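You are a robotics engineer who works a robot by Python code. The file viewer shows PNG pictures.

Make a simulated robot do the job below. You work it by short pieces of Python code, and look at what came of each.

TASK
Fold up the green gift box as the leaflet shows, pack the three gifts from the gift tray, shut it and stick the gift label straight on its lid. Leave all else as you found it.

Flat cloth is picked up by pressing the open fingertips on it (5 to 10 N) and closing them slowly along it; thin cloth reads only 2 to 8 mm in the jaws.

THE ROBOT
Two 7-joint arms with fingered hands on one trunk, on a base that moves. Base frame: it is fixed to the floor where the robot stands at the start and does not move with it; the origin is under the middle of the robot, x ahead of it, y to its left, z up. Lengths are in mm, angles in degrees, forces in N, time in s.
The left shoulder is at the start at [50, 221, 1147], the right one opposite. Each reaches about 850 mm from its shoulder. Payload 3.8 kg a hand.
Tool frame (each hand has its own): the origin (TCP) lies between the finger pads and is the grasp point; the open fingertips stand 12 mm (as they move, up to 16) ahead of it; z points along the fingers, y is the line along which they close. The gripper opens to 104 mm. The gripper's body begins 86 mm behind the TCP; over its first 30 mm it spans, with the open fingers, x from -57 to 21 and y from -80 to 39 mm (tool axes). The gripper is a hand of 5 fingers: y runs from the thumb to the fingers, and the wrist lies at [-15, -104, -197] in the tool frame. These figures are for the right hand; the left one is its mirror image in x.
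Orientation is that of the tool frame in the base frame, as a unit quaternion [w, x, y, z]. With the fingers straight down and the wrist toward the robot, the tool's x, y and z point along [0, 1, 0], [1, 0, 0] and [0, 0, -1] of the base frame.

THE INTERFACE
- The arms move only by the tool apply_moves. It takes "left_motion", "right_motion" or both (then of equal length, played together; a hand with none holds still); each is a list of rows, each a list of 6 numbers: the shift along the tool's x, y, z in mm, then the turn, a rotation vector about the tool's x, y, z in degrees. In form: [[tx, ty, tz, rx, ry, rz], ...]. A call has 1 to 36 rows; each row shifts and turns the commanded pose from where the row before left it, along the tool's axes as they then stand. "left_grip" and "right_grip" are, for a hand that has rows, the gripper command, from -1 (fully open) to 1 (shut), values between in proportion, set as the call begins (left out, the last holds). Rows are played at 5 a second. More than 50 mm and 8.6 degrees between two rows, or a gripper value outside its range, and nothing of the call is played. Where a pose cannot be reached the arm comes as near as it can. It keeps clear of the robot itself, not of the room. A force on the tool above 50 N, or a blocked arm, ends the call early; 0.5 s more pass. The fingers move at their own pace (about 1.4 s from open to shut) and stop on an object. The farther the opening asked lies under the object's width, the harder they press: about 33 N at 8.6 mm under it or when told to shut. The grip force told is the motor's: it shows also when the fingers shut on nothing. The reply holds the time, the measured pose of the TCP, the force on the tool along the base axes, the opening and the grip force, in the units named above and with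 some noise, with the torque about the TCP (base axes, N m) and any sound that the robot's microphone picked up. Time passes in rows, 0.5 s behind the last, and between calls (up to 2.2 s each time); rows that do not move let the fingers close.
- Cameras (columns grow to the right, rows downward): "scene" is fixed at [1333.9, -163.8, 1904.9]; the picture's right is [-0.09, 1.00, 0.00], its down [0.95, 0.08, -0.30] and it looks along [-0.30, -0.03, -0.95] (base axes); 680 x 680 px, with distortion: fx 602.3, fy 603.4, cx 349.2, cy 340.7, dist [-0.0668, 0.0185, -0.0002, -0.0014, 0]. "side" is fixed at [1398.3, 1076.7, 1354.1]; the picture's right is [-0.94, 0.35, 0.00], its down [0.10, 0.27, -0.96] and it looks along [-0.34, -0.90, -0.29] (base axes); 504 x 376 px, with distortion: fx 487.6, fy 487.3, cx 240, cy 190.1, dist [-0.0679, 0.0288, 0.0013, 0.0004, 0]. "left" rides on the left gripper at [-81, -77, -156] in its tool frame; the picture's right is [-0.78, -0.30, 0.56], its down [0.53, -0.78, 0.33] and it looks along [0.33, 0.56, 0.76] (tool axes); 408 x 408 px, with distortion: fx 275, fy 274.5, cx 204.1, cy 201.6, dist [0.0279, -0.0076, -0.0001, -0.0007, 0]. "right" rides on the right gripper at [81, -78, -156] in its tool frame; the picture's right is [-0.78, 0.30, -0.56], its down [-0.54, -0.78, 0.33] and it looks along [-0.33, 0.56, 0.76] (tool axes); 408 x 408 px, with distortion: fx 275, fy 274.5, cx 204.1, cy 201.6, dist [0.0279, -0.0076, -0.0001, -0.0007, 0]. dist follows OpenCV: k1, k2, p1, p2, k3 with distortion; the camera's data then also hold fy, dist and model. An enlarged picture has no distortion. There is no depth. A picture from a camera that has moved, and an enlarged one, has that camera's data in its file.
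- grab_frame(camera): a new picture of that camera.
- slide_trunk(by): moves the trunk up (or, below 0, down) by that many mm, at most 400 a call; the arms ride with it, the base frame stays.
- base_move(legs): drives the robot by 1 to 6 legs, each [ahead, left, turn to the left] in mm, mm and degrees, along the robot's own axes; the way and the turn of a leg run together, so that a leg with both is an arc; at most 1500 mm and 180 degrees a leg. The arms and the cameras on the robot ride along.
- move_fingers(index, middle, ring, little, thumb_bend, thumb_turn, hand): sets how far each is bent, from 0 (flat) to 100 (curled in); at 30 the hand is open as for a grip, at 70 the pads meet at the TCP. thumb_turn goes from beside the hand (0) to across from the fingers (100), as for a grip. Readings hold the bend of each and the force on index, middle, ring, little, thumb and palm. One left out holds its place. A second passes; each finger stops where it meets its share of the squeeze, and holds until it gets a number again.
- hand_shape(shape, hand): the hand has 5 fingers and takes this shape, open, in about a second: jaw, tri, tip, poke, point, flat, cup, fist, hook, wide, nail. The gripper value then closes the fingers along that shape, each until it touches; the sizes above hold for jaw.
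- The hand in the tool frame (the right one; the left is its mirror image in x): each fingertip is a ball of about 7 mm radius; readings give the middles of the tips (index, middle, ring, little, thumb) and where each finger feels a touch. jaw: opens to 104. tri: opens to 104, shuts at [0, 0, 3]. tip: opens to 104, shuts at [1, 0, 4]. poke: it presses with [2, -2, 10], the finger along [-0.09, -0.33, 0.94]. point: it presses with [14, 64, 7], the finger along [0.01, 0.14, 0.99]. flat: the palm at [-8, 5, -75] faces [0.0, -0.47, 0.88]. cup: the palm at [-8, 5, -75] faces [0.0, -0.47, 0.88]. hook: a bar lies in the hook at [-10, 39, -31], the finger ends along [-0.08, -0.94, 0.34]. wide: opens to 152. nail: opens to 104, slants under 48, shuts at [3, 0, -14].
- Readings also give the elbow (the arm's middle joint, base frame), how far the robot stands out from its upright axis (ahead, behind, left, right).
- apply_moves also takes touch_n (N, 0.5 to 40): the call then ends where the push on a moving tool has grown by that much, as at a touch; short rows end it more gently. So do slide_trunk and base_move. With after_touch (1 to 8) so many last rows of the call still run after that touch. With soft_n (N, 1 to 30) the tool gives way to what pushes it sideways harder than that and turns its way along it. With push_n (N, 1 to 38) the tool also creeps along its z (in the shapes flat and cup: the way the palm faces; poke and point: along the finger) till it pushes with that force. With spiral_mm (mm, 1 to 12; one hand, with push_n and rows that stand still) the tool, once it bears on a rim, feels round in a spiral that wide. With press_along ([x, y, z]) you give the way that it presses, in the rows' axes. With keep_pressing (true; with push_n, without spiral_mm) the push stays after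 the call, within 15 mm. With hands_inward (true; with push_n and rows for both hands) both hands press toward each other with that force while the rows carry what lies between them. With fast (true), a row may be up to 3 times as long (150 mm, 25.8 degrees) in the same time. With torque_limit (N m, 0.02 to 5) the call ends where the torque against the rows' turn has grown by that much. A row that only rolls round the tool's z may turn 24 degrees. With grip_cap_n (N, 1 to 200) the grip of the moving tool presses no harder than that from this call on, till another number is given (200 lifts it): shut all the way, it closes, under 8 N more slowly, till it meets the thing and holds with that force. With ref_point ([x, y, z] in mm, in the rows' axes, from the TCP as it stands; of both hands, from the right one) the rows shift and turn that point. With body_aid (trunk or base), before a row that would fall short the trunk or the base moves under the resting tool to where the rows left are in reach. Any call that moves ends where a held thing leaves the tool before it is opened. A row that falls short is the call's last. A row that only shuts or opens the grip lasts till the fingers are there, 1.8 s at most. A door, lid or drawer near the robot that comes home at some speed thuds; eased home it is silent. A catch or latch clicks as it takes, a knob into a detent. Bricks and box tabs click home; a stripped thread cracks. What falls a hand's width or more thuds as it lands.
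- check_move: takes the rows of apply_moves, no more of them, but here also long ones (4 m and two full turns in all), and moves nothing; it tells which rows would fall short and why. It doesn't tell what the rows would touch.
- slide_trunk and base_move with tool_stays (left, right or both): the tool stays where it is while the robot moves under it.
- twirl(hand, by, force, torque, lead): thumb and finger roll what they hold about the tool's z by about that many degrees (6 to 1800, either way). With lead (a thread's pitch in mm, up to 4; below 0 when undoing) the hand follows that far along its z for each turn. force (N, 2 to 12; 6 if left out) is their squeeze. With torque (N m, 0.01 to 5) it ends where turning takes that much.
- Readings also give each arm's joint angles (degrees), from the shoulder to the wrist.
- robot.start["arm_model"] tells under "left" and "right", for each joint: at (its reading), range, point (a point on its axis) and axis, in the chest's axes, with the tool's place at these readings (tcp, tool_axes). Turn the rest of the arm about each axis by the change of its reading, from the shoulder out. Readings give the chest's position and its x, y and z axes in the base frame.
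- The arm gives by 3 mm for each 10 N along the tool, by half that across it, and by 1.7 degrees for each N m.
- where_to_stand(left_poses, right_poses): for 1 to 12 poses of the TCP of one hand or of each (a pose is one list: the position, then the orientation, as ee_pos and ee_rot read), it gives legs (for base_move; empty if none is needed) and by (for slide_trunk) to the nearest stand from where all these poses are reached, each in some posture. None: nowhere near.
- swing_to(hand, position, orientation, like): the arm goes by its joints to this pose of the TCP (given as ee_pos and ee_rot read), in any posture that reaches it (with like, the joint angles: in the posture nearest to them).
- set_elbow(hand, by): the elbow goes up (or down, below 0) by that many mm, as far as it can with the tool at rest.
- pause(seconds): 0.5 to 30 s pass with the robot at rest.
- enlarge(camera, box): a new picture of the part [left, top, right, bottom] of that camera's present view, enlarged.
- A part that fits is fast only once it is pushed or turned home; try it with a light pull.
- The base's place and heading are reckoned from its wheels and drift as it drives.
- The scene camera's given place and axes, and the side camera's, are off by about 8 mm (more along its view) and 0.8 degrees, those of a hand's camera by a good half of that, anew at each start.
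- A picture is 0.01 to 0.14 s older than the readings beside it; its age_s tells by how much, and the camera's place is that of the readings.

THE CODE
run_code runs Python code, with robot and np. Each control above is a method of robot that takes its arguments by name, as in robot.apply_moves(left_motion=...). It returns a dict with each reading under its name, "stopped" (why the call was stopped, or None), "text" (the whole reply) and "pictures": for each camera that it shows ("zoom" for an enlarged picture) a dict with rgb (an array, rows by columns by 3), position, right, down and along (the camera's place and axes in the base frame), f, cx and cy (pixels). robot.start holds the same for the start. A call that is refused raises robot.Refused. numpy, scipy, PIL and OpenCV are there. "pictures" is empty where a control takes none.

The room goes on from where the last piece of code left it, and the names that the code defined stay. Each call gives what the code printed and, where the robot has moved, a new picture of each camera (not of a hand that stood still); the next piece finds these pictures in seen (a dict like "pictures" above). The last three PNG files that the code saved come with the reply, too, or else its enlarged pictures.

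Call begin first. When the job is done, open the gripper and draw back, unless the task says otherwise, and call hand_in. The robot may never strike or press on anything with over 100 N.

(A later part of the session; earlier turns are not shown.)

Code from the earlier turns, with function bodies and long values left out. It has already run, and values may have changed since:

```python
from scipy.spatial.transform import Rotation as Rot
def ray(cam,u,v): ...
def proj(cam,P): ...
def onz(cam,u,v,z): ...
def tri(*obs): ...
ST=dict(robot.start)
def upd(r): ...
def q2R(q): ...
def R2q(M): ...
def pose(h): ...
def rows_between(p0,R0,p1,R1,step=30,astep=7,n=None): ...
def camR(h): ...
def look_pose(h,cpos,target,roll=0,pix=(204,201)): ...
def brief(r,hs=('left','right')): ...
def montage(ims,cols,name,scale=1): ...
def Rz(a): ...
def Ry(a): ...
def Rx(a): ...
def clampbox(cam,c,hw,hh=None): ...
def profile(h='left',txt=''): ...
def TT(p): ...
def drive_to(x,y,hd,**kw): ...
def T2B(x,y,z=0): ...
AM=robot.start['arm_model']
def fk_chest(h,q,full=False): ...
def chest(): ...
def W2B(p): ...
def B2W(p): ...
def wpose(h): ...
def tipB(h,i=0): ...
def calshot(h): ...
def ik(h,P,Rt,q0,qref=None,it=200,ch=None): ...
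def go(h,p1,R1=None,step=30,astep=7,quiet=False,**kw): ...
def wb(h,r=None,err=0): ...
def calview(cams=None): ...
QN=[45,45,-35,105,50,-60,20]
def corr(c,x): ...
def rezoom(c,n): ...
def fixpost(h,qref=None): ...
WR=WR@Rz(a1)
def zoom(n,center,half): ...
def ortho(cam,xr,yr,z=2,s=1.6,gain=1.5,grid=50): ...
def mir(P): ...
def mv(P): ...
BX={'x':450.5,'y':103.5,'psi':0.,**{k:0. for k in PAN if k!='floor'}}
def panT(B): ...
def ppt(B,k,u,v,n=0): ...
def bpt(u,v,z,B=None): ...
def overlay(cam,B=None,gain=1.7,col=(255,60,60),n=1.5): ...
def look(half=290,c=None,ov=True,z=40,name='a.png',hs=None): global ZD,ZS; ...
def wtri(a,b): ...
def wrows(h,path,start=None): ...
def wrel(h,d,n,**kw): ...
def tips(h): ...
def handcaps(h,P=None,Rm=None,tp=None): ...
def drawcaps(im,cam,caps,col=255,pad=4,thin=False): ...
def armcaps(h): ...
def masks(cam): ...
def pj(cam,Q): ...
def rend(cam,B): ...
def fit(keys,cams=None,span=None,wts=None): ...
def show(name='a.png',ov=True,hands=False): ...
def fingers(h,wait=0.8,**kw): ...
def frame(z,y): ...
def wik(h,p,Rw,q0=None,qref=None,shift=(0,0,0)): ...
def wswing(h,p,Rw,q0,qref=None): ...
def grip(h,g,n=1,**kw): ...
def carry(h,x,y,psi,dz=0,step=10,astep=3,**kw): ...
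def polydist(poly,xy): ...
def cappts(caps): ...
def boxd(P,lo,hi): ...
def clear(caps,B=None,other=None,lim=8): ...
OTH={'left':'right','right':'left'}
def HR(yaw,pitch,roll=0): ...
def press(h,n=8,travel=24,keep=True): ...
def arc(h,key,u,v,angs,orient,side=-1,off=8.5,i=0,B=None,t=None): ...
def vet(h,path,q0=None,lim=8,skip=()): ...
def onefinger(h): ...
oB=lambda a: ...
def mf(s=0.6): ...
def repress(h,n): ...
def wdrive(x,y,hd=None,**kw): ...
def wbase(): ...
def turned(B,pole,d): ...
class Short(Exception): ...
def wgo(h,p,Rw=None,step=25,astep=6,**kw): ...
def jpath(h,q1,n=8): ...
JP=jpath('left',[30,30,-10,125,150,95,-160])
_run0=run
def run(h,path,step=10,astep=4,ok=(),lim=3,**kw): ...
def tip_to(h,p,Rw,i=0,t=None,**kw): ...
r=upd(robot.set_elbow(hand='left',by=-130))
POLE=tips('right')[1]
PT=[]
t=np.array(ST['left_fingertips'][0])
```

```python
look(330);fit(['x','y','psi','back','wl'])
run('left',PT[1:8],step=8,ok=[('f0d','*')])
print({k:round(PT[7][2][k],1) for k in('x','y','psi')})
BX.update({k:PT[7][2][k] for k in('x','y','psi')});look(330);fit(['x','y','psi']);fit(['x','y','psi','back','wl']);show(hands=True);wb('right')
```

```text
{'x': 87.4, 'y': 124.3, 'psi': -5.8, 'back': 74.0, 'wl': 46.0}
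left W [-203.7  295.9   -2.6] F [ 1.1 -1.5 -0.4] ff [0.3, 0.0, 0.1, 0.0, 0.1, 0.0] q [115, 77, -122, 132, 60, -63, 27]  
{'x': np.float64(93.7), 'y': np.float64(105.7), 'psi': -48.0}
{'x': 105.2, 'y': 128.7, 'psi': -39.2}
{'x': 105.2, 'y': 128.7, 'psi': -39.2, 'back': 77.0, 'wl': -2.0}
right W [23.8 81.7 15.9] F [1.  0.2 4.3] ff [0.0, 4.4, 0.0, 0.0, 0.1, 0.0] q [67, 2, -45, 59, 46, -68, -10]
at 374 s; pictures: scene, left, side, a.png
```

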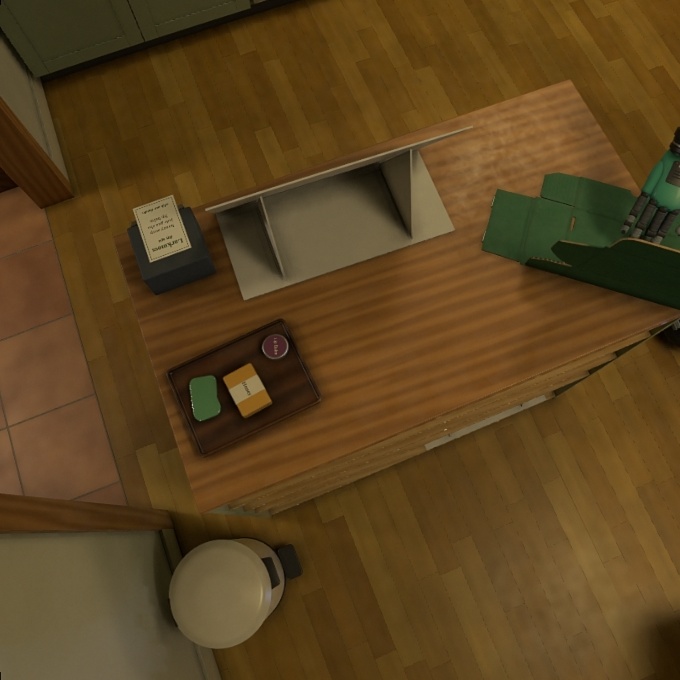

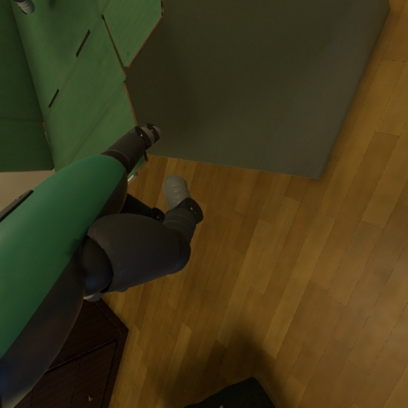

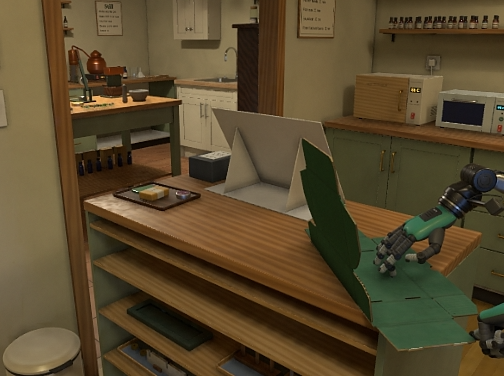

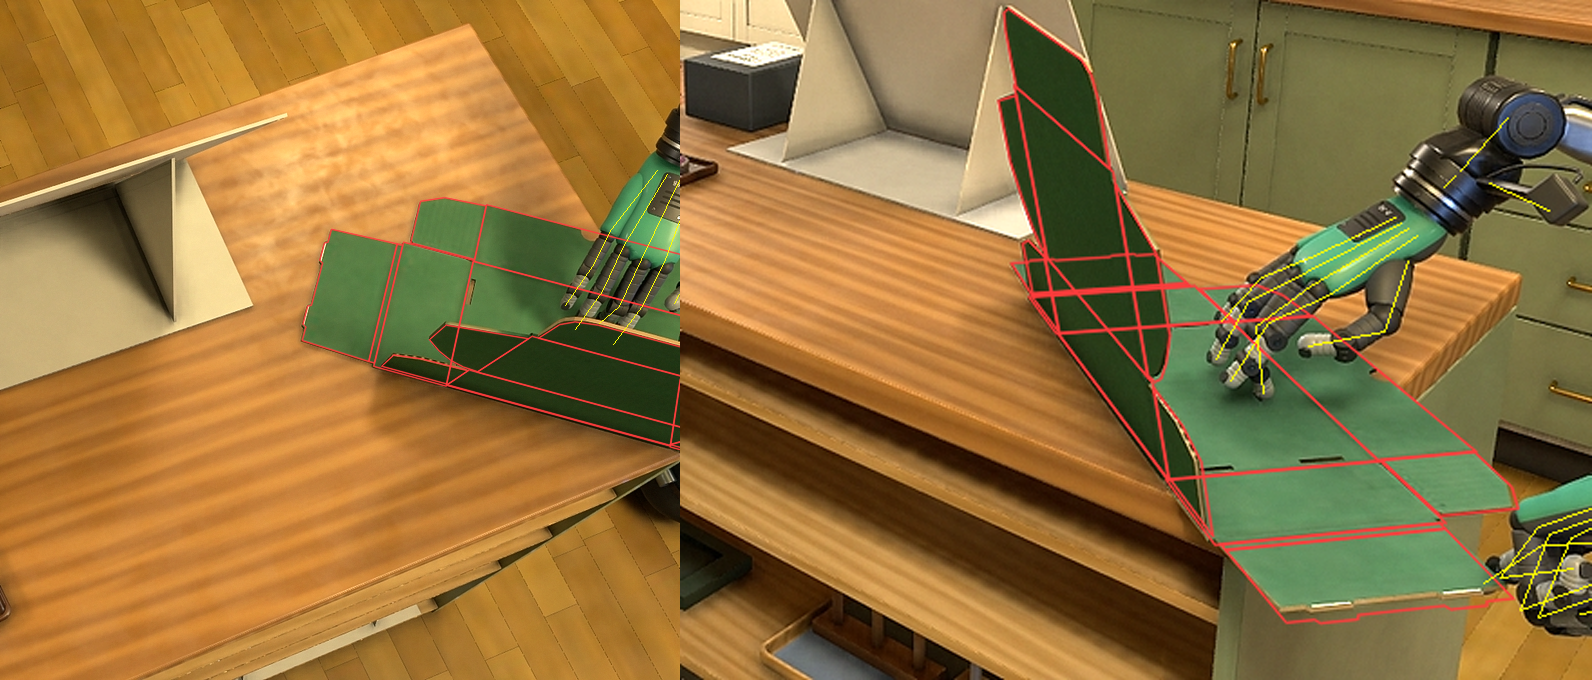

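```python
d0=Rz(BX['psi'])@np.array([0,-25,0.])
wrel('left',d0,3)
look(330);fit(['x','y','psi','sl'])
POLE=tips('right')[1];PT=[];t=np.array(ST['left_fingertips'][0])
for d in list(range(5,-54,-6))+[-55]:
    Bb=turned(BX,POLE,d);Rw=HR(-18+d*0.25,48,22)
    PT.append((bpt(-222,-80,-5,Bb)-Rw@t,Rw,Bb if d<0 else BX))
run('left',PT[:1],step=10,ok=[('f0d','*')])
run('left',PT[1:7],step=8,ok=[('f0d','*')])
BX.update({k:PT[6][2][k] for k in('x','y','psi')});print({k:round(float(BX[k]),1) for k in('x','y','psi')})
look(330);fit(['x','y','psi']);fit(['x','y','psi','back','sl']);show(hands=True);wb('right')
```

```text
left W [-219.5  274.3   -2.8] F [-1.   1.5 -0.1] ff [0.1, 0.1, 0.0, 0.0, 0.0, 0.0] q [114, 75, -121, 136, 58, -65, 32]  
{'x': 105.2, 'y': 129.7, 'psi': -39.2, 'sl': 3.0}
left W [-200.9  258.     1. ] F [-0.2 -0.6  0.2] ff [0.0, 0.1, 0.1, 0.0, 0.0, 0.0] q [113, 69, -119, 132, 59, -65, 37]  
left W [-110.   366.    -0.7] F [-0.6 -1.1 -0.3] ff [0.9, 0.1, 0.1, 0.1, 0.0, 0.0] q [113, 73, -119, 108, 76, -53, -3]  
{'x': 106.4, 'y': 106.8, 'psi': -70.2}
{'x': 130.4, 'y': 124.8, 'psi': -60.6}
{'x': 128.4, 'y': 128.8, 'psi': -60.6, 'back': 79.5, 'sl': 5.5}
right W [24.8 80.8 16.4] F [ 0.1 -0.   3.5] ff [0.0, 4.3, 0.0, 0.0, 0.0, 0.0] q [67, 2, -45, 59, 46, -68, -10]
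at 381 s; pictures: scene, left, side, a.png
```

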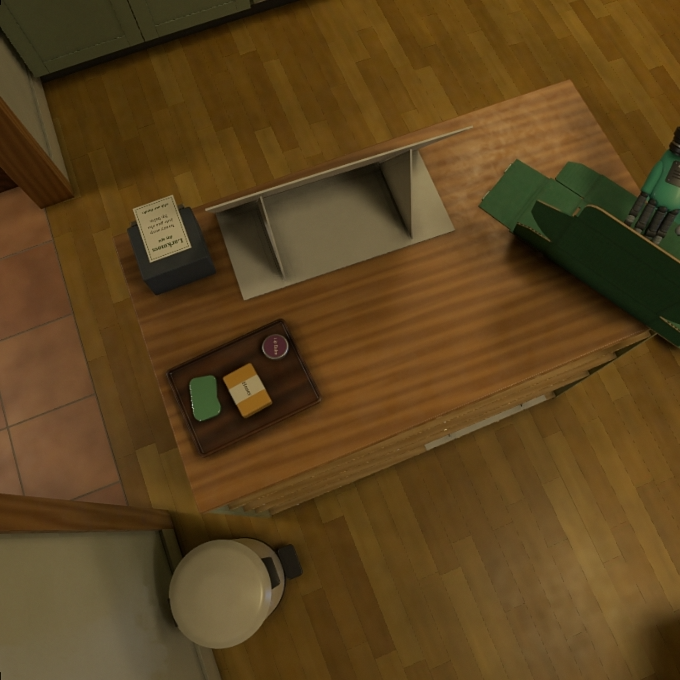

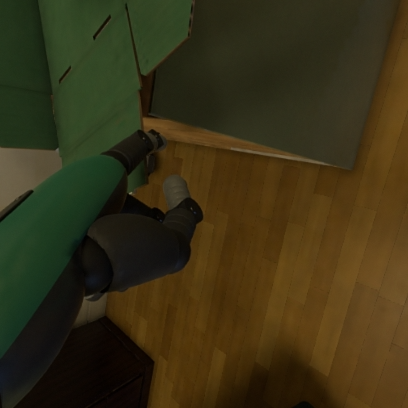

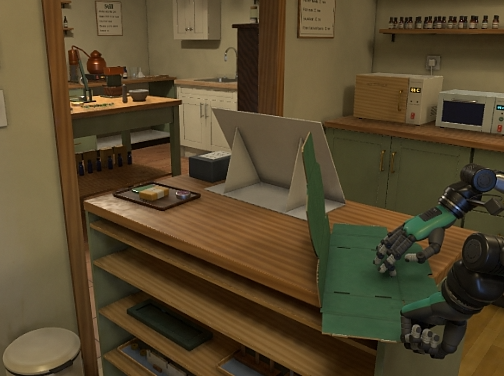

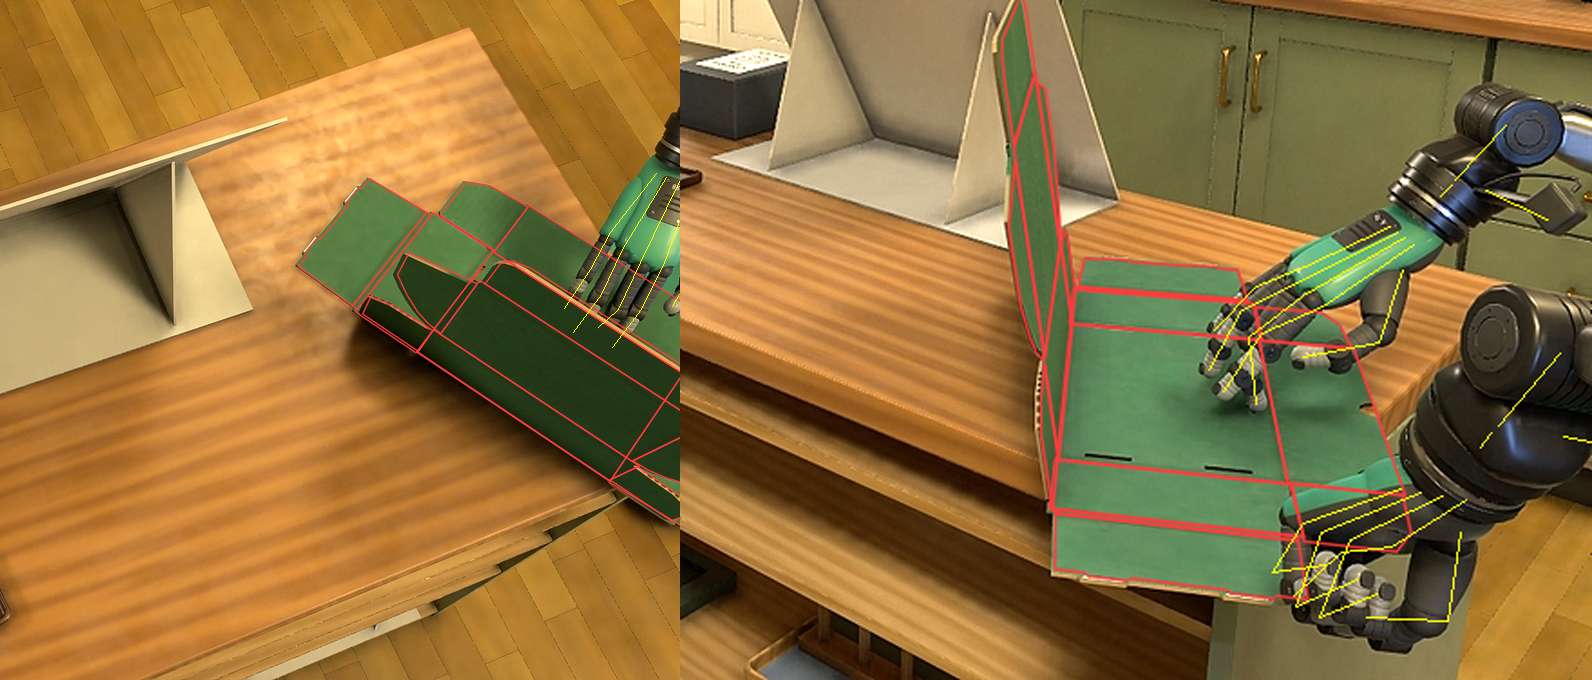

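```python
wrel('left',Rz(BX['psi'])@np.array([0,-30,0.]),3)
wgo('left',[-200,420,60],HR(-15,35,10),ok=[('f0d','*')])
wrel('right',[0,0,30],3);wgo('right',[-60,-40,130],HR(35,35))
wgo('left',[-230,430,90],HR(-15,35,10))
wdrive(-545,100)
BX['sl']=0
look(330);fit(['x','y','psi','back','sl']);show(hands=True)
fingers('right',index=30,middle=30,ring=30,little=30,thumb_bend=0,thumb_turn=0,wait=1.5);print(ST['right_fingertips'])
t=np.array(ST['right_fingertips'][1])
for yaw in (20,35,50):
  for pitch in (35,45):
    for v in (-25,-10,0):
        Rw=Rz(BX['psi']+90)@HR(yaw,pitch,0);p=bpt(-55,v,10)-Rw@t
        caps=handcaps('right',p,Rw);m=min(min([d for (a,b),d in clear(caps,dict(BX,front=f),lim=30).items() if b in('front','efl','efr','back','lid','wl','wr')]+[30]) for f in range(60,131,10))
        q,e,a,_=wik('right',p,Rw);print(yaw,pitch,v,m,np.round(q),round(e))
```

```text
left W [-137.5  349.4    0.5] F [-0.1 -0.3 -0.2] ff [0.0, 0.1, 0.0, 0.1, 0.0, 0.0] q [113, 76, -119, 116, 72, -55, 3]  
left W [-201.9  420.8   60.2] F [ 0.2 -0.9  0.3] ff [0.0, 0.0, 0.1, 0.0, 0.0, 0.0] q [123, 109, -115, 130, 74, -58, 3]  
right W [25.1 80.4 44.5] F [-0.5  0.3 -0.2] ff [0.0, 0.0, 0.1, 0.0, 0.0, 0.0] q [70, 2, -44, 60, 47, -72, -9]  
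right W [-59.9 -40.5 131.8] F [ 0.2 -0.   0.7] ff [0.0, 0.1, 0.0, 0.0, 0.0, 0.0] q [61, 24, -35, 98, 50, -91, 8]  
left W [-227.3  430.1   88.8] F [0.2 0.6 0.7] ff [0.1, 0.1, 0.0, 0.1, 0.0, 0.0] q [123, 115, -110, 133, 77, -64, 0]  
[[68.91820216546596, 57.273694093062765, 0.0]] None [482.8, 888.4, -63.7] [659.0, 350.0, 565.0, 398.0]
base W [-545.8   99.8   -1.7]
{'x': 128.9, 'y': 128.3, 'psi': -60.4, 'back': 79.5, 'sl': 4.0}
[[5.8, 59.2, 2.8], [-11.1, 58.6, 3.2], [-28.1, 59.8, -0.6], [-47.4, 56.3, -18.5], [106.3, -45.8, -90.1]]
20 35 -25 -9 [ 63.  14. -53.  79.  53. -69.  -4.] 0
20 35 -10 -3 [ 64.  11. -53.  74.  53. -69.  -6.] 0
20 35 0 3 [ 65.   9. -52.  70.  53. -68.  -7.] 0
20 45 -25 -8 [ 69.   7. -54.  68.  53. -79.  -5.] 0
20 45 -10 3 [ 71.   4. -53.  63.  53. -78.  -7.] 0
20 45 0 11 [ 72.   2. -53.  58.  52. -77.  -9.] 0
35 35 -25 -10 [ 64.  11. -49.  69.  63. -72. -27.] 0
35 35 -10 -6 [ 66.   8. -48.  63.  63. -71. -29.] 0
35 35 0 1 [ 68.   6. -48.  59.  63. -71. -31.] 0
35 45 -25 -8 [ 71.   5. -51.  60.  60. -80. -26.] 0
35 45 -10 0 [ 73.   1. -50.  53.  59. -79. -29.] 0
35 45 0 8 [ 74.  -1. -49.  48.  58. -78. -31.] 0
50 35 -25 -10 [ 69.   5. -44.  53.  69. -78. -51.] 0
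50 35 -10 -8 [ 71.   1. -42.  45.  68. -77. -54.] 0
50 35 0 -1 [ 74.  -2. -41.  39.  67. -77. -57.] 0
50 45 -25 -9 [ 75.  -0. -47.  46.  63. -83. -48.] 0
50 45 -10 -4 [ 78.  -5. -45.  36.  62. -82. -52.] 0
50 45 0 5 [ 81.  -9. -42.  26.  60. -80. -57.] 1
at 391 s; pictures: scene, right, left, side, a.png
```

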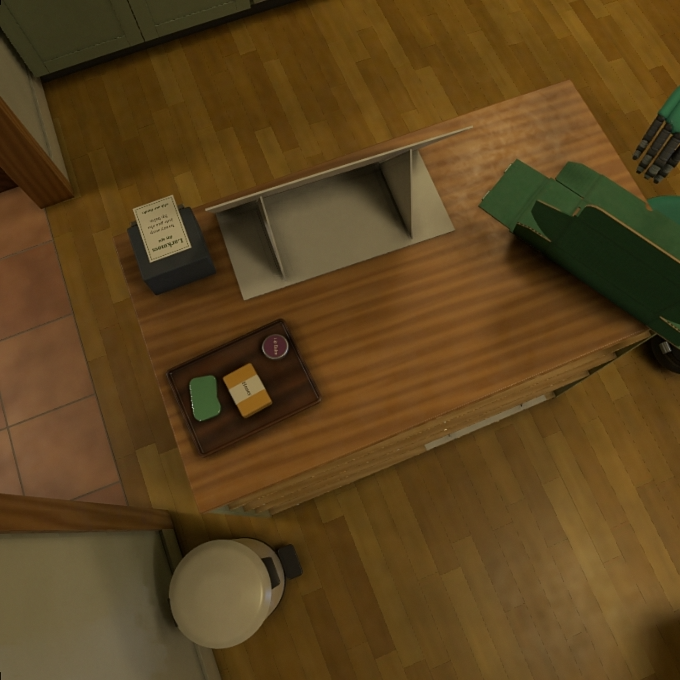

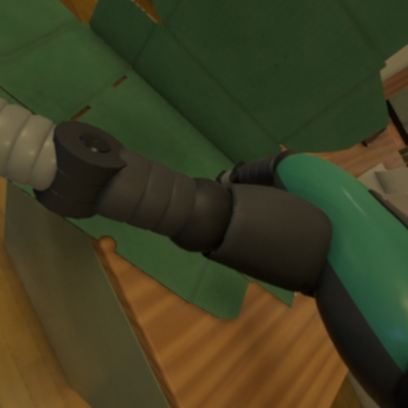

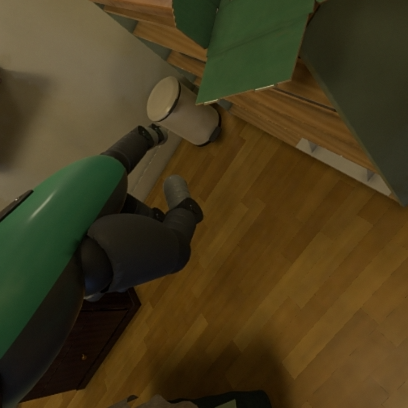

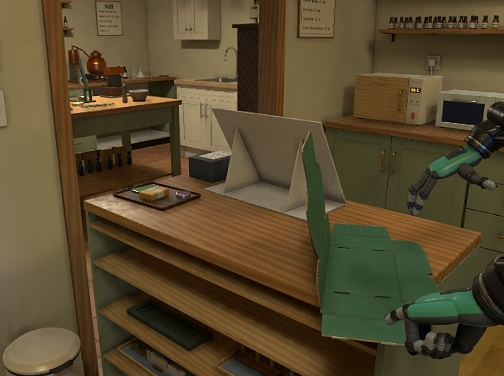

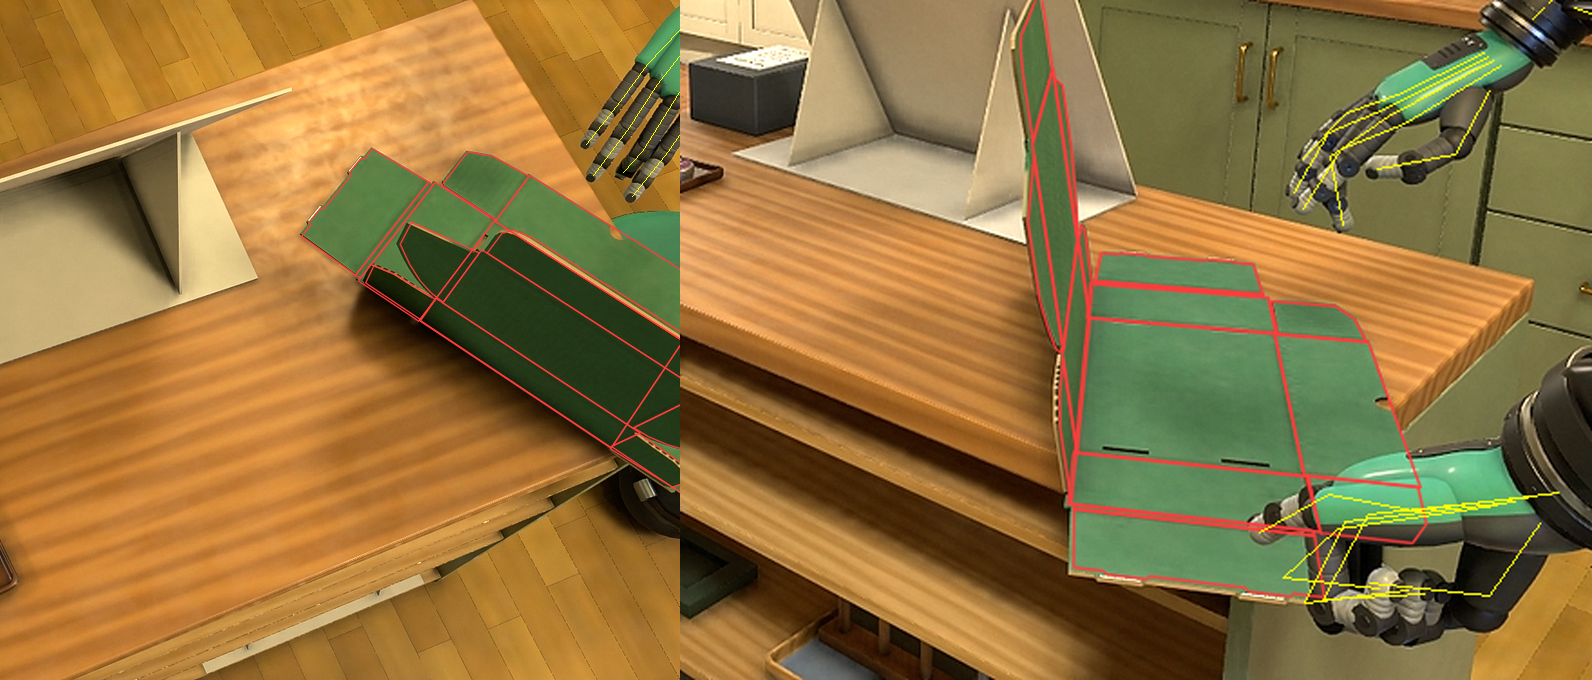

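```python
BX['sl']=0
RH=Rz(BX['psi']+90)@HR(20,45,-3);ph=bpt(-58,2,10)
tip_to('right',ph+[-25,-25,90],RH,1);tip_to('right',ph+[0,0,12],RH,1)
press('right',17)
oF=lambda a:Rz(90)@HR(np.interp(a,[0,130],[-25,-25]),np.interp(a,[0,45,90,130],[0,0,12,25]))
PF=arc('left','front',-78,-134,[-20,0,15,30,50,70,90,110,128],oF)
for k in range(2): PF[k]=(PF[k][0],PF[k][1],BX)
vet('left',PF,q0=[0,40,-10,110,30,20,0],lim=12)
```

```text
right W [ 33.3 117.5 112.4] F [ 0.4  0.6 -0.1] ff [0.0, 0.1, 0.0, 0.1, 0.1, 0.0] q [75, 7, -48, 72, 54, -89, -5]  
right W [ 57.7 143.9  34.4] F [ 0.2  0.1 -0.7] ff [0.1, 0.1, 0.0, 0.1, 0.0, 0.0] q [72, 1, -51, 59, 51, -79, -11]  
right W [ 59.  143.1  25.4] F [0.3 0.4 0.6] ff [0.0, 0.0, 0.0, 0.0, 0.0, 0.1] q [72, 1, -52, 58, 51, -78, -12] STOP stopped in row 7 (right hand): the force on the tool changed by as much as was asked; the commanded pose now lies on the row's line, as far along as the tool got 
right W [ 59.9 144.7  22.8] F [-1.8 -3.1 17.1] ff [0.1, 16.9, 0.1, 0.0, 0.0, 0.0] q [70, 1, -52, 59, 50, -76, -11]  
[[ 91.7 193.7  11.4]
 [104.6 182.2  10.4]
 [118.9 173.8  16.2]]
0 [ -86.4  140.3 -102.4] [20, 30, -65, 111, -47, -74, 85]  {}
1 [-92.1 137.1 -82.6] [20, 30, -65, 115, -46, -76, 82]  {'f0d-front': -3}
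2 [-92.2 137.  -66.9] [21, 30, -64, 118, -45, -77, 80]  {'f0d-front': -1}
3 [-88.8 139.  -51.7] [21, 30, -63, 120, -43, -78, 77]  {'f0d-front': -1}
4 [-81.  144.3 -32.4] [22, 30, -60, 122, -38, -79, 73]  {'f0d-front': -1}
5 [-73.3 151.8 -13. ] [24, 30, -55, 125, -28, -82, 67]  {'f0d-front': 0}
6 [-62.  161.2   0.6] [28, 30, -52, 126, -17, -85, 62]  {'f0d-front': 0, 'f0p-hand': 10}
7 [-50.1 171.    9.3] [34, 31, -49, 124, -5, -89, 60]  {'f0d-front': -1, 'f2p-hand': 1, 'f0d-hand': 12, 'palm-hand': -6, 'f0p-hand': 4, 'f1p-hand': -2}
8 [-39.6 179.3  11.6] [38, 31, -47, 121, 5, -91, 58]  {'f0d-front': 0, 'f2p-hand': 6, 'f0d-hand': 12, 'palm-hand': -16, 'f0p-hand': 0, 'f1p-hand': 2}
at 398 s; pictures: scene, right, side
```

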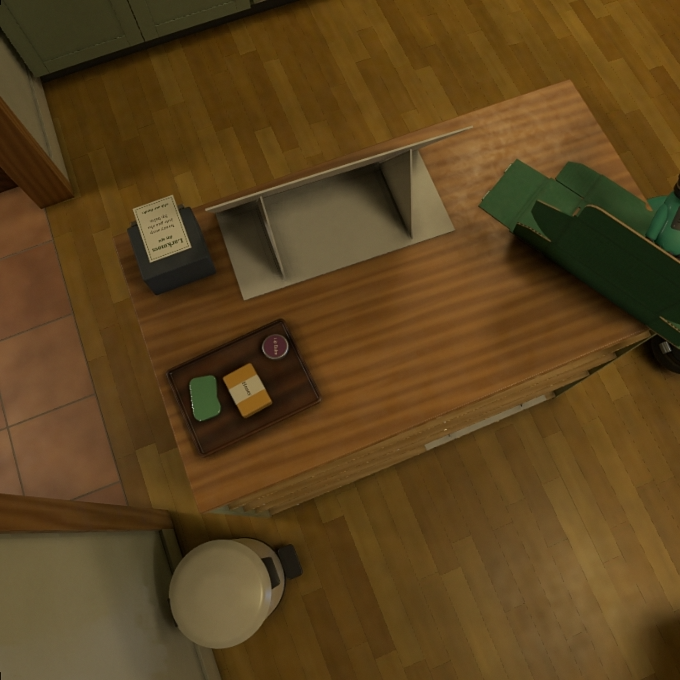

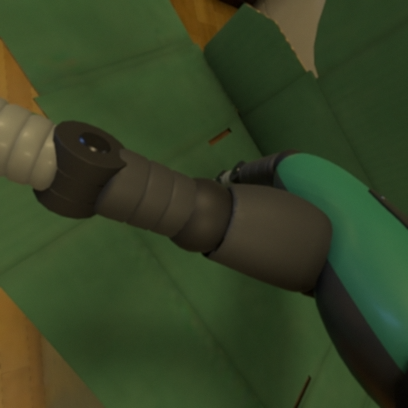

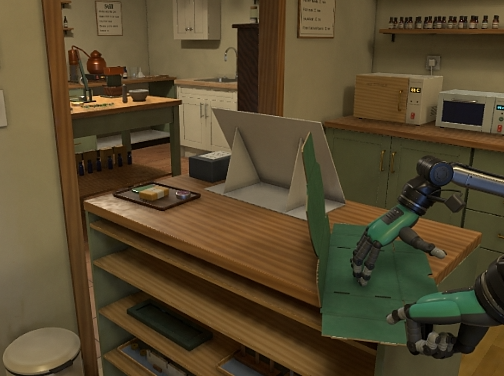

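```python
oF=lambda a:Rz(90)@HR(-25,np.interp(a,[0,45,90,130],[0,0,0,3]),np.interp(a,[45,110],[0,15]))
PF=arc('left','front',-78,-135,[-20,0,15,30,50,70,90,110,128],oF)
for k in range(2): PF[k]=(PF[k][0],PF[k][1],BX)
vet('left',PF,q0=[20,30,-65,111,-47,-74,85],lim=12)
print(wpose('left')[0],ST['left_joint angles'])
pre=[([-170,400,40],HR(-10,15),BX),([-170,330,-90],PF[0][1],BX),(PF[0][0]+[-40,20,-15],PF[0][1],BX)]
vet('left',pre,lim=25)
```

```text
0 [ -87.2  139.9 -102.8] [20, 29, -65, 111, -47, -74, 85]  {}
1 [-92.9 136.6 -82.6] [20, 30, -65, 115, -46, -76, 82]  {'f0d-front': -3}
2 [-93.1 136.6 -66.6] [21, 30, -65, 118, -45, -77, 80]  {'f0d-front': -1}
3 [-89.6 138.5 -51.2] [21, 30, -63, 120, -43, -78, 77]  {'f0d-front': 0}
4 [-79.9 145.6 -32.9] [22, 30, -61, 122, -40, -79, 74]  {'f0d-front': 0}
5 [-65.9 159.9 -18.5] [25, 31, -60, 122, -37, -80, 68]  {'f0d-front': 0}
6 [-48.8 175.7 -10.1] [28, 32, -58, 121, -34, -81, 63]  {'f0d-front': 0}
7 [-32.6 191.7  -6.8] [30, 33, -57, 120, -30, -81, 58]  {'f0d-front': 0, 'palm-hand': 12}
8 [-18.7 200.4 -12.1] [31, 33, -55, 118, -27, -79, 57]  {'f0d-front': 0, 'f1p-efl': 12, 'f0d-hand': 11}
[-157.6  484.1   89.9] [123.0, 114.8, -110.3, 133.1, 76.6, -63.4, -0.4]
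0 [-170, 400, 40] [75, 119, -97, 141, 13, -25, 70] IK! 78 8 {}
1 [-170, 330, -90] [3, 73, -60, 133, -51, -69, 111]  {}
2 [-127.2  159.9 -117.8] [16, 35, -68, 115, -51, -75, 89]  {}
at 398 s; pictures: none, as the robot has not moved
```

```python
wgo('left',[-150,560,20],HR(-5,30))
wswing('left',[-150,520,-70],HR(-5,15),[0,45,-30,110,-20,-40,60])
wgo('left',[-190,330,-120],PF[0][1])
run('left',[(PF[0][0]+[-40,20,-10],None),PF[0]],step=20)
print(tips('left')[0]);mf()
```

```text
left W [-148.7  560.9   21.7] F [0.9 0.1 0.4] ff [0.0, 0.1, 0.0, 0.1, 0.0, 0.1] q [122, 121, -121, 121, 74, -48, 1]  
Traceback (most recent call last):
  File "code55", line 3, in <module>
    wswing('left',[-150,520,-70],HR(-5,15),[0,45,-30,110,-20,-40,60])
    ~~~~~~^^^^^^^^^^^^^^^^^^^^^^^^^^^^^^^^^^^^^^^^^^^^^^^^^^^^^^^^^^^
  File "code27", line 4, in wswing
    assert e<2 and a<1.5,(q,e,a)
           ^^^^^^^^^^^^^
AssertionError: (array([-63. ,  59.5,  38.7, 120.4,  31.3, -11.4,  34.3]), np.float64(10.61047353831521), np.float64(1.2280075368702061))
at 401 s; pictures: scene, left, side
```

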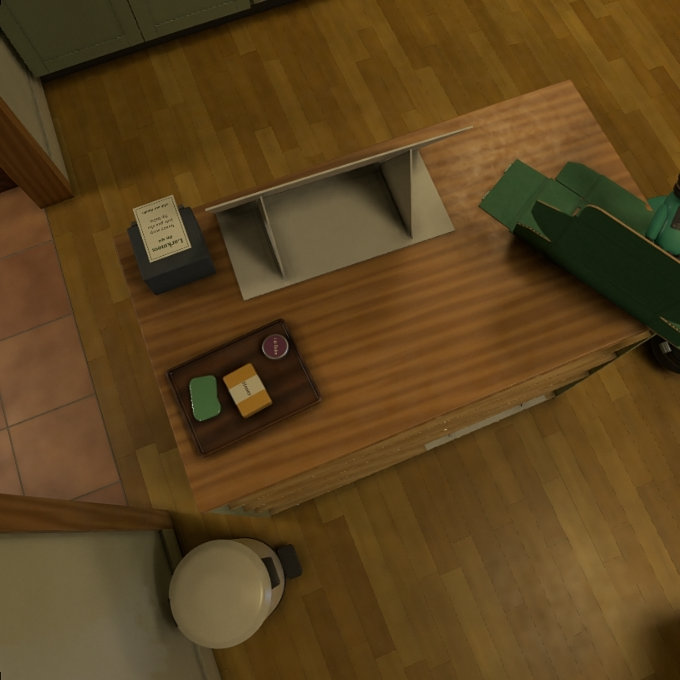

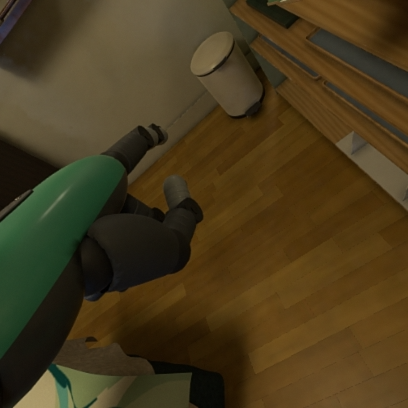

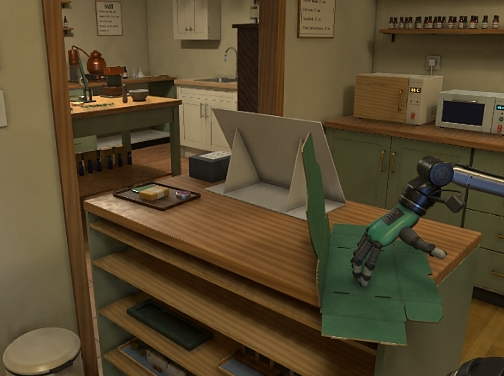

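```python
def postures(h,p,Rw,n=14):
    rng=np.random.default_rng(0);out=[];lo,hi=np.array(AM[h]['range']).T
    for k in range(n):
        q0=np.array(QN)+rng.normal(0,1,7)*[35,20,35,15,45,35,45] if k else np.array(QN,float)
        q,e,a,pts=wik(h,p,Rw,np.clip(q0,lo+5,hi-5),np.clip(q0,lo+5,hi-5))
        if e<1.5 and a<1:
            c=(((q-[35,40,-35,90,15,-50,30])/[60,35,60,90,70,70,90])**2).sum();out.append((round(c,1),np.round(q),pts[3]))
    return sorted(out,key=lambda x:x[0])
for o in postures('left',[-130,500,-120],HR(0,10))[:5]: print(o)
wgo('left',[-130,540,-110],HR(0,15))
```

```text
(np.float64(2.6), array([-38.,  42.,  18., 114.,  22., -14.,  24.]), array([-619.2,  527.5,  120.1]))
(np.float64(2.6), array([-37.,  41.,  18., 115.,  26., -15.,  19.]), array([-621.2,  522. ,  114.9]))
(np.float64(2.7), array([-34.,  34.,  20., 115.,  39., -19.,  -0.]), array([-626.9,  496.1,   92.4]))
(np.float64(2.7), array([-34.,  33.,  21., 115.,  40., -19.,  -2.]), array([-627.3,  493.3,   90.3]))
(np.float64(2.8), array([-41.,  49.,  16., 114.,   2., -13.,  49.]), array([-609.3,  548.9,  142.3]))
left W [-130.4  540.  -112.8] F [0.3 0.2 0.9] ff [0.0, 0.1, 0.0, 0.1, 0.0, 0.0] q [-18, 105, -36, 112, 125, 34, -25]
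at 405 s; pictures: scene, left, side
```

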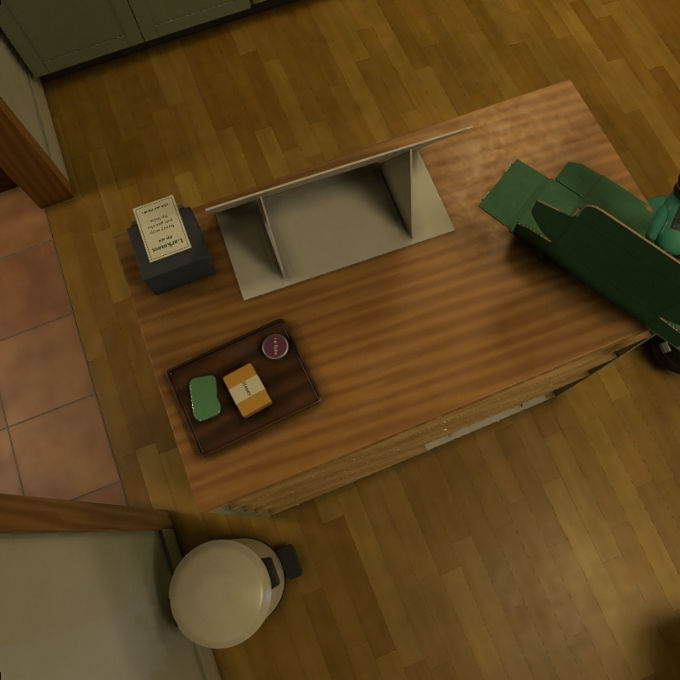

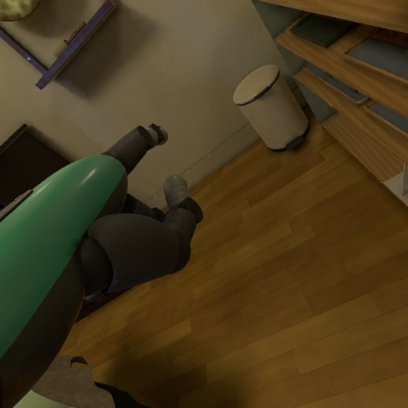

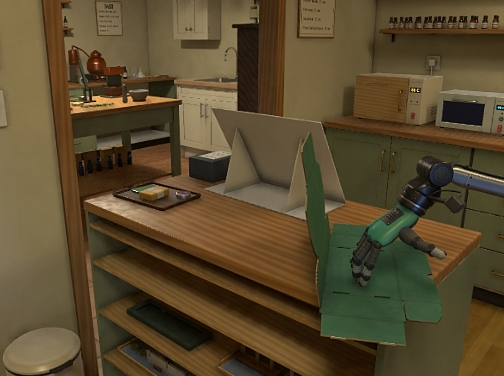

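```python
def toposture(h,p,Rw):
    o=postures(h,p,Rw)[0]
    r=upd(robot.swing_to(hand=h,position=[float(x) for x in W2B(p)],orientation=R2q(WR@Rw),like=[float(x) for x in o[1]]));wb(h,r);return r
toposture('left',[-135,520,-115],HR(0,15))
wgo('left',[-170,330,-120],HR(0,5))
run('left',[(PF[0][0]+[-40,20,-10],PF[0][1]),PF[0]],step=20)
print(tips('left')[0]);mf()
```

```text
left W [-135.1  519.7 -114.6] F [ 0.1 -0.   0.2] ff [0.0, 0.1, 0.1, 0.0, 0.1, 0.0] q [-36, 38, 24, 115, 45, -25, -1]  
left W [-171.8  330.8 -118.6] F [ 0.1  0.3 -0.4] ff [0.1, 0.0, 0.0, 0.0, 0.0, 0.0] q [-39, 1, 5, 130, 6, -18, -2]  
left W [ -86.4  137.7 -103.2] F [-0.2  0.8 -0.2] ff [0.0, 0.1, 0.0, 0.0, 0.0, 0.0] q [-3, 13, -40, 112, -59, -53, 68]  
[-20.3 130.7 -27.8]
   mean F: L [-0.36, -0.46, 0.06] [0.1, 0.0, 0.0, 0.0, 0.0, 0.0]  R [-0.23, -2.48, 15.44] [0.1, 17.0, 0.0, 0.1, 0.1, 0.0]
at 415 s; pictures: scene, left, side
```

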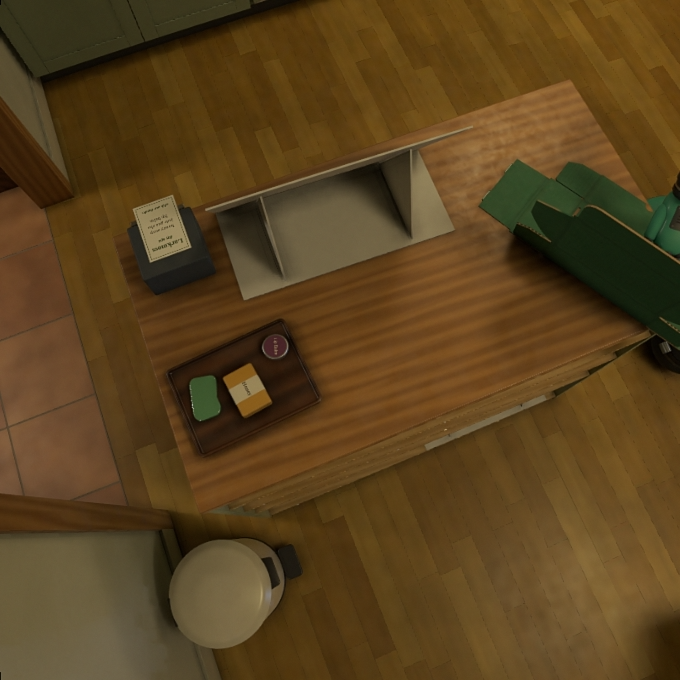

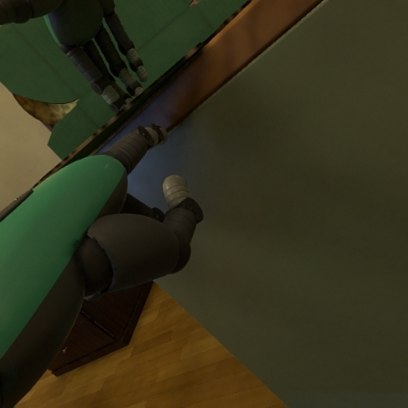

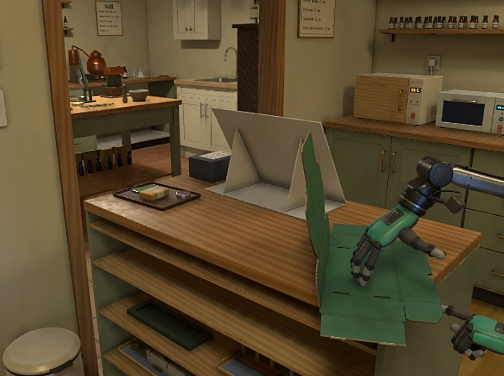

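```python
OKF=[('f0','front'),('f0d','table')]
T_L=np.array(ST['left_fingertips'][0])
for angs in ([0,8,15],[22,30],[40,50]):
    run('left',arc('left','front',-78,-133,angs,oF,t=T_L),step=5,ok=OKF);BX['front']=angs[-1];mf();print(ST['left_fingertips'][0])
look(260,c=bpt(-20,-20,60));fit(['x','y','psi','front']);show(hands=True)
```

```text
left W [-91.  137.8 -68.9] F [-1.2  0.4 -1.8] ff [2.1, 0.0, 0.1, 0.0, 0.0, 0.1] q [-4, 12, -40, 118, -56, -57, 62]  
   mean F: L [-0.11, -0.64, -1.47] [2.5, 0.1, 0.0, 0.0, 0.0, 0.0]  R [-1.5, 2.37, 17.89] [0.0, 19.0, 0.0, 0.0, 0.0, 0.1]
[-10.2, 92.1, -19.2]
left W [-87.2 137.1 -52. ] F [-2.4 -2.  -2.8] ff [4.1, 0.1, 0.1, 0.0, 0.0, 0.1] q [-3, 12, -40, 119, -55, -58, 58]  
   mean F: L [-1.81, -0.02, -3.0] [3.5, 0.0, 0.0, 0.1, 0.1, 0.1]  R [-1.04, 1.6, 16.86] [0.0, 20.0, 0.0, 0.0, 0.0, 0.0]
[-15.5, 88.1, -15.7]
left W [-77.  143.  -35.4] F [-3.2 -2.4 -4.1] ff [5.7, 0.0, 0.0, 0.0, 0.1, 0.1] q [-1, 12, -39, 121, -51, -59, 54]  
   mean F: L [-1.02, -1.36, -4.62] [4.5, 0.0, 0.0, 0.1, 0.0, 0.0]  R [0.0, 2.28, 18.65] [0.0, 20.2, 0.0, 0.0, 0.1, 0.0]
[-11.5, 91.1, -20.1]
{'x': 130.4, 'y': 129.8, 'psi': -61.2, 'front': 45.5}
at 423 s; pictures: scene, left, side, a.png
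```

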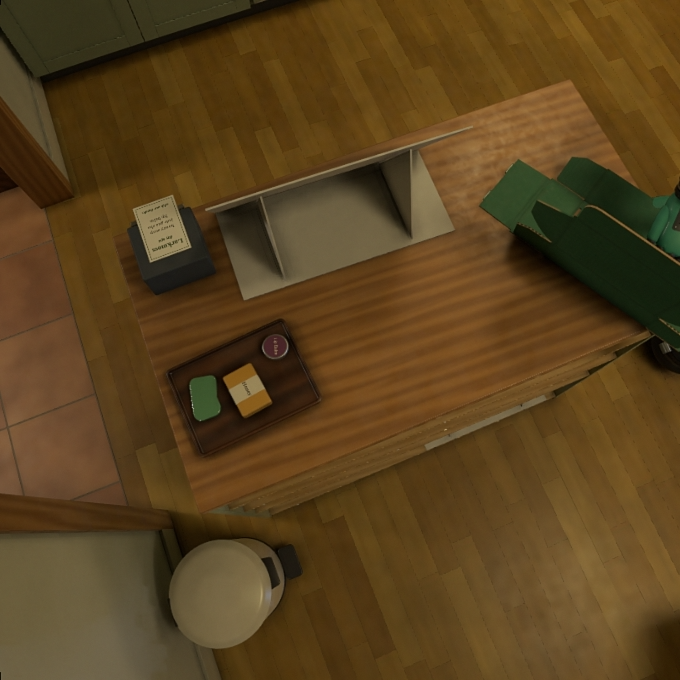

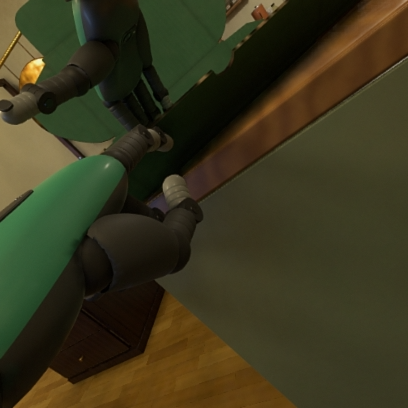

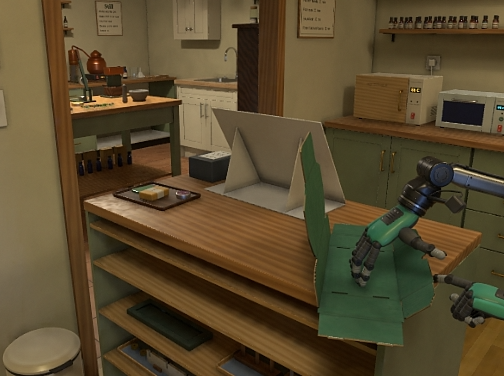

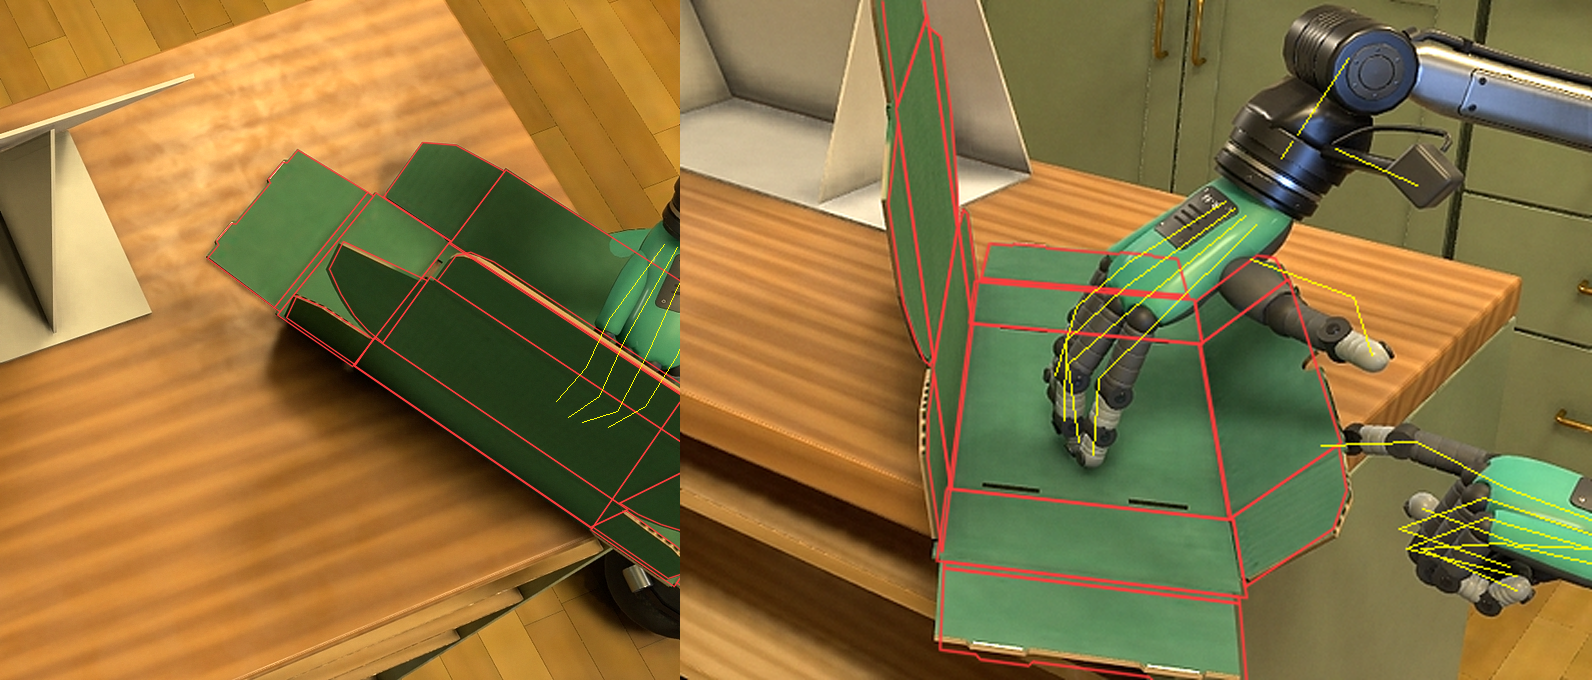

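```python
OKF=[('f0','front'),('f0d','table'),('','hand')]
for angs in ([58,66,74],[82,90,100]):
    run('left',arc('left','front',-74,-132,angs,oF),step=5,ok=OKF);BX['front']=angs[-1];mf();print(ST['left_fingertips'][0])
look(260,c=bpt(-20,-20,60));fit(['x','y','psi','front'])
P=arc('left','front',-74,-132,[108,116,123,129],oF);vet('left',P)
run('left',P,step=5,ok=OKF);BX['front']=128;mf();print(ST['left_fingertips'][0])
look(260,c=bpt(-20,-20,60));fit(['x','y','psi','front']);show(hands=True)
```

```text
left W [-57.  160.5 -11.6] F [-2.7 -1.9 -2.2] ff [3.9, 0.0, 0.1, 0.0, 0.0, 0.1] q [3, 12, -37, 122, -46, -62, 45]  
   mean F: L [-2.41, -1.49, -2.52] [4.1, 0.0, 0.1, 0.0, 0.0, 0.0]  R [-0.48, 2.39, 19.24] [0.0, 16.5, 0.1, 0.0, 0.0, 0.0]
[-11.2, 88.8, -17.9]
left W [-32.6 180.4   0.7] F [-2.9 -1.8 -0.9] ff [3.5, 0.0, 0.1, 0.1, 0.0, 0.1] q [9, 13, -36, 121, -42, -66, 38]  
   mean F: L [-2.57, -2.1, 0.45] [2.8, 0.1, 0.0, 0.2, 0.0, 0.0]  R [1.78, 2.32, 16.03] [0.5, 14.3, 0.0, 0.1, 0.1, 0.1]
[-11.1, 96.0, -23.5]
{'x': 130.9, 'y': 128.8, 'psi': -61.2, 'front': 98.5}
0 [-30.4 187.3  -8.6] [30, 32, -57, 120, -30, -80, 58]  {'f0d-front': 0}
1 [-24.2 191.6  -9.5] [30, 33, -56, 119, -29, -79, 57]  {'f0d-front': 0}
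2 [-19.  194.8 -11.5] [31, 33, -56, 118, -28, -78, 57]  {'f0d-front': 0}
3 [-14.8 197.3 -13.7] [31, 33, -55, 117, -27, -78, 57]  {'f0d-front': 0}
left W [-14.9 195.2 -13. ] F [-2.7 -3.4  4.2] ff [4.3, 0.1, 0.0, 0.1, 0.0, 0.0] q [11, 14, -34, 117, -38, -64, 35]  
   mean F: L [-2.92, -0.61, 1.25] [3.3, 0.0, 0.1, 0.0, 0.1, 0.0]  R [0.24, 1.74, 18.79] [0.1, 19.2, 0.1, 0.0, 0.0, 0.0]
[-14.3, 101.1, -31.2]
{'x': 130.9, 'y': 128.8, 'psi': -61.2, 'front': 119.5}
at 431 s; pictures: scene, left, side, a.png
```

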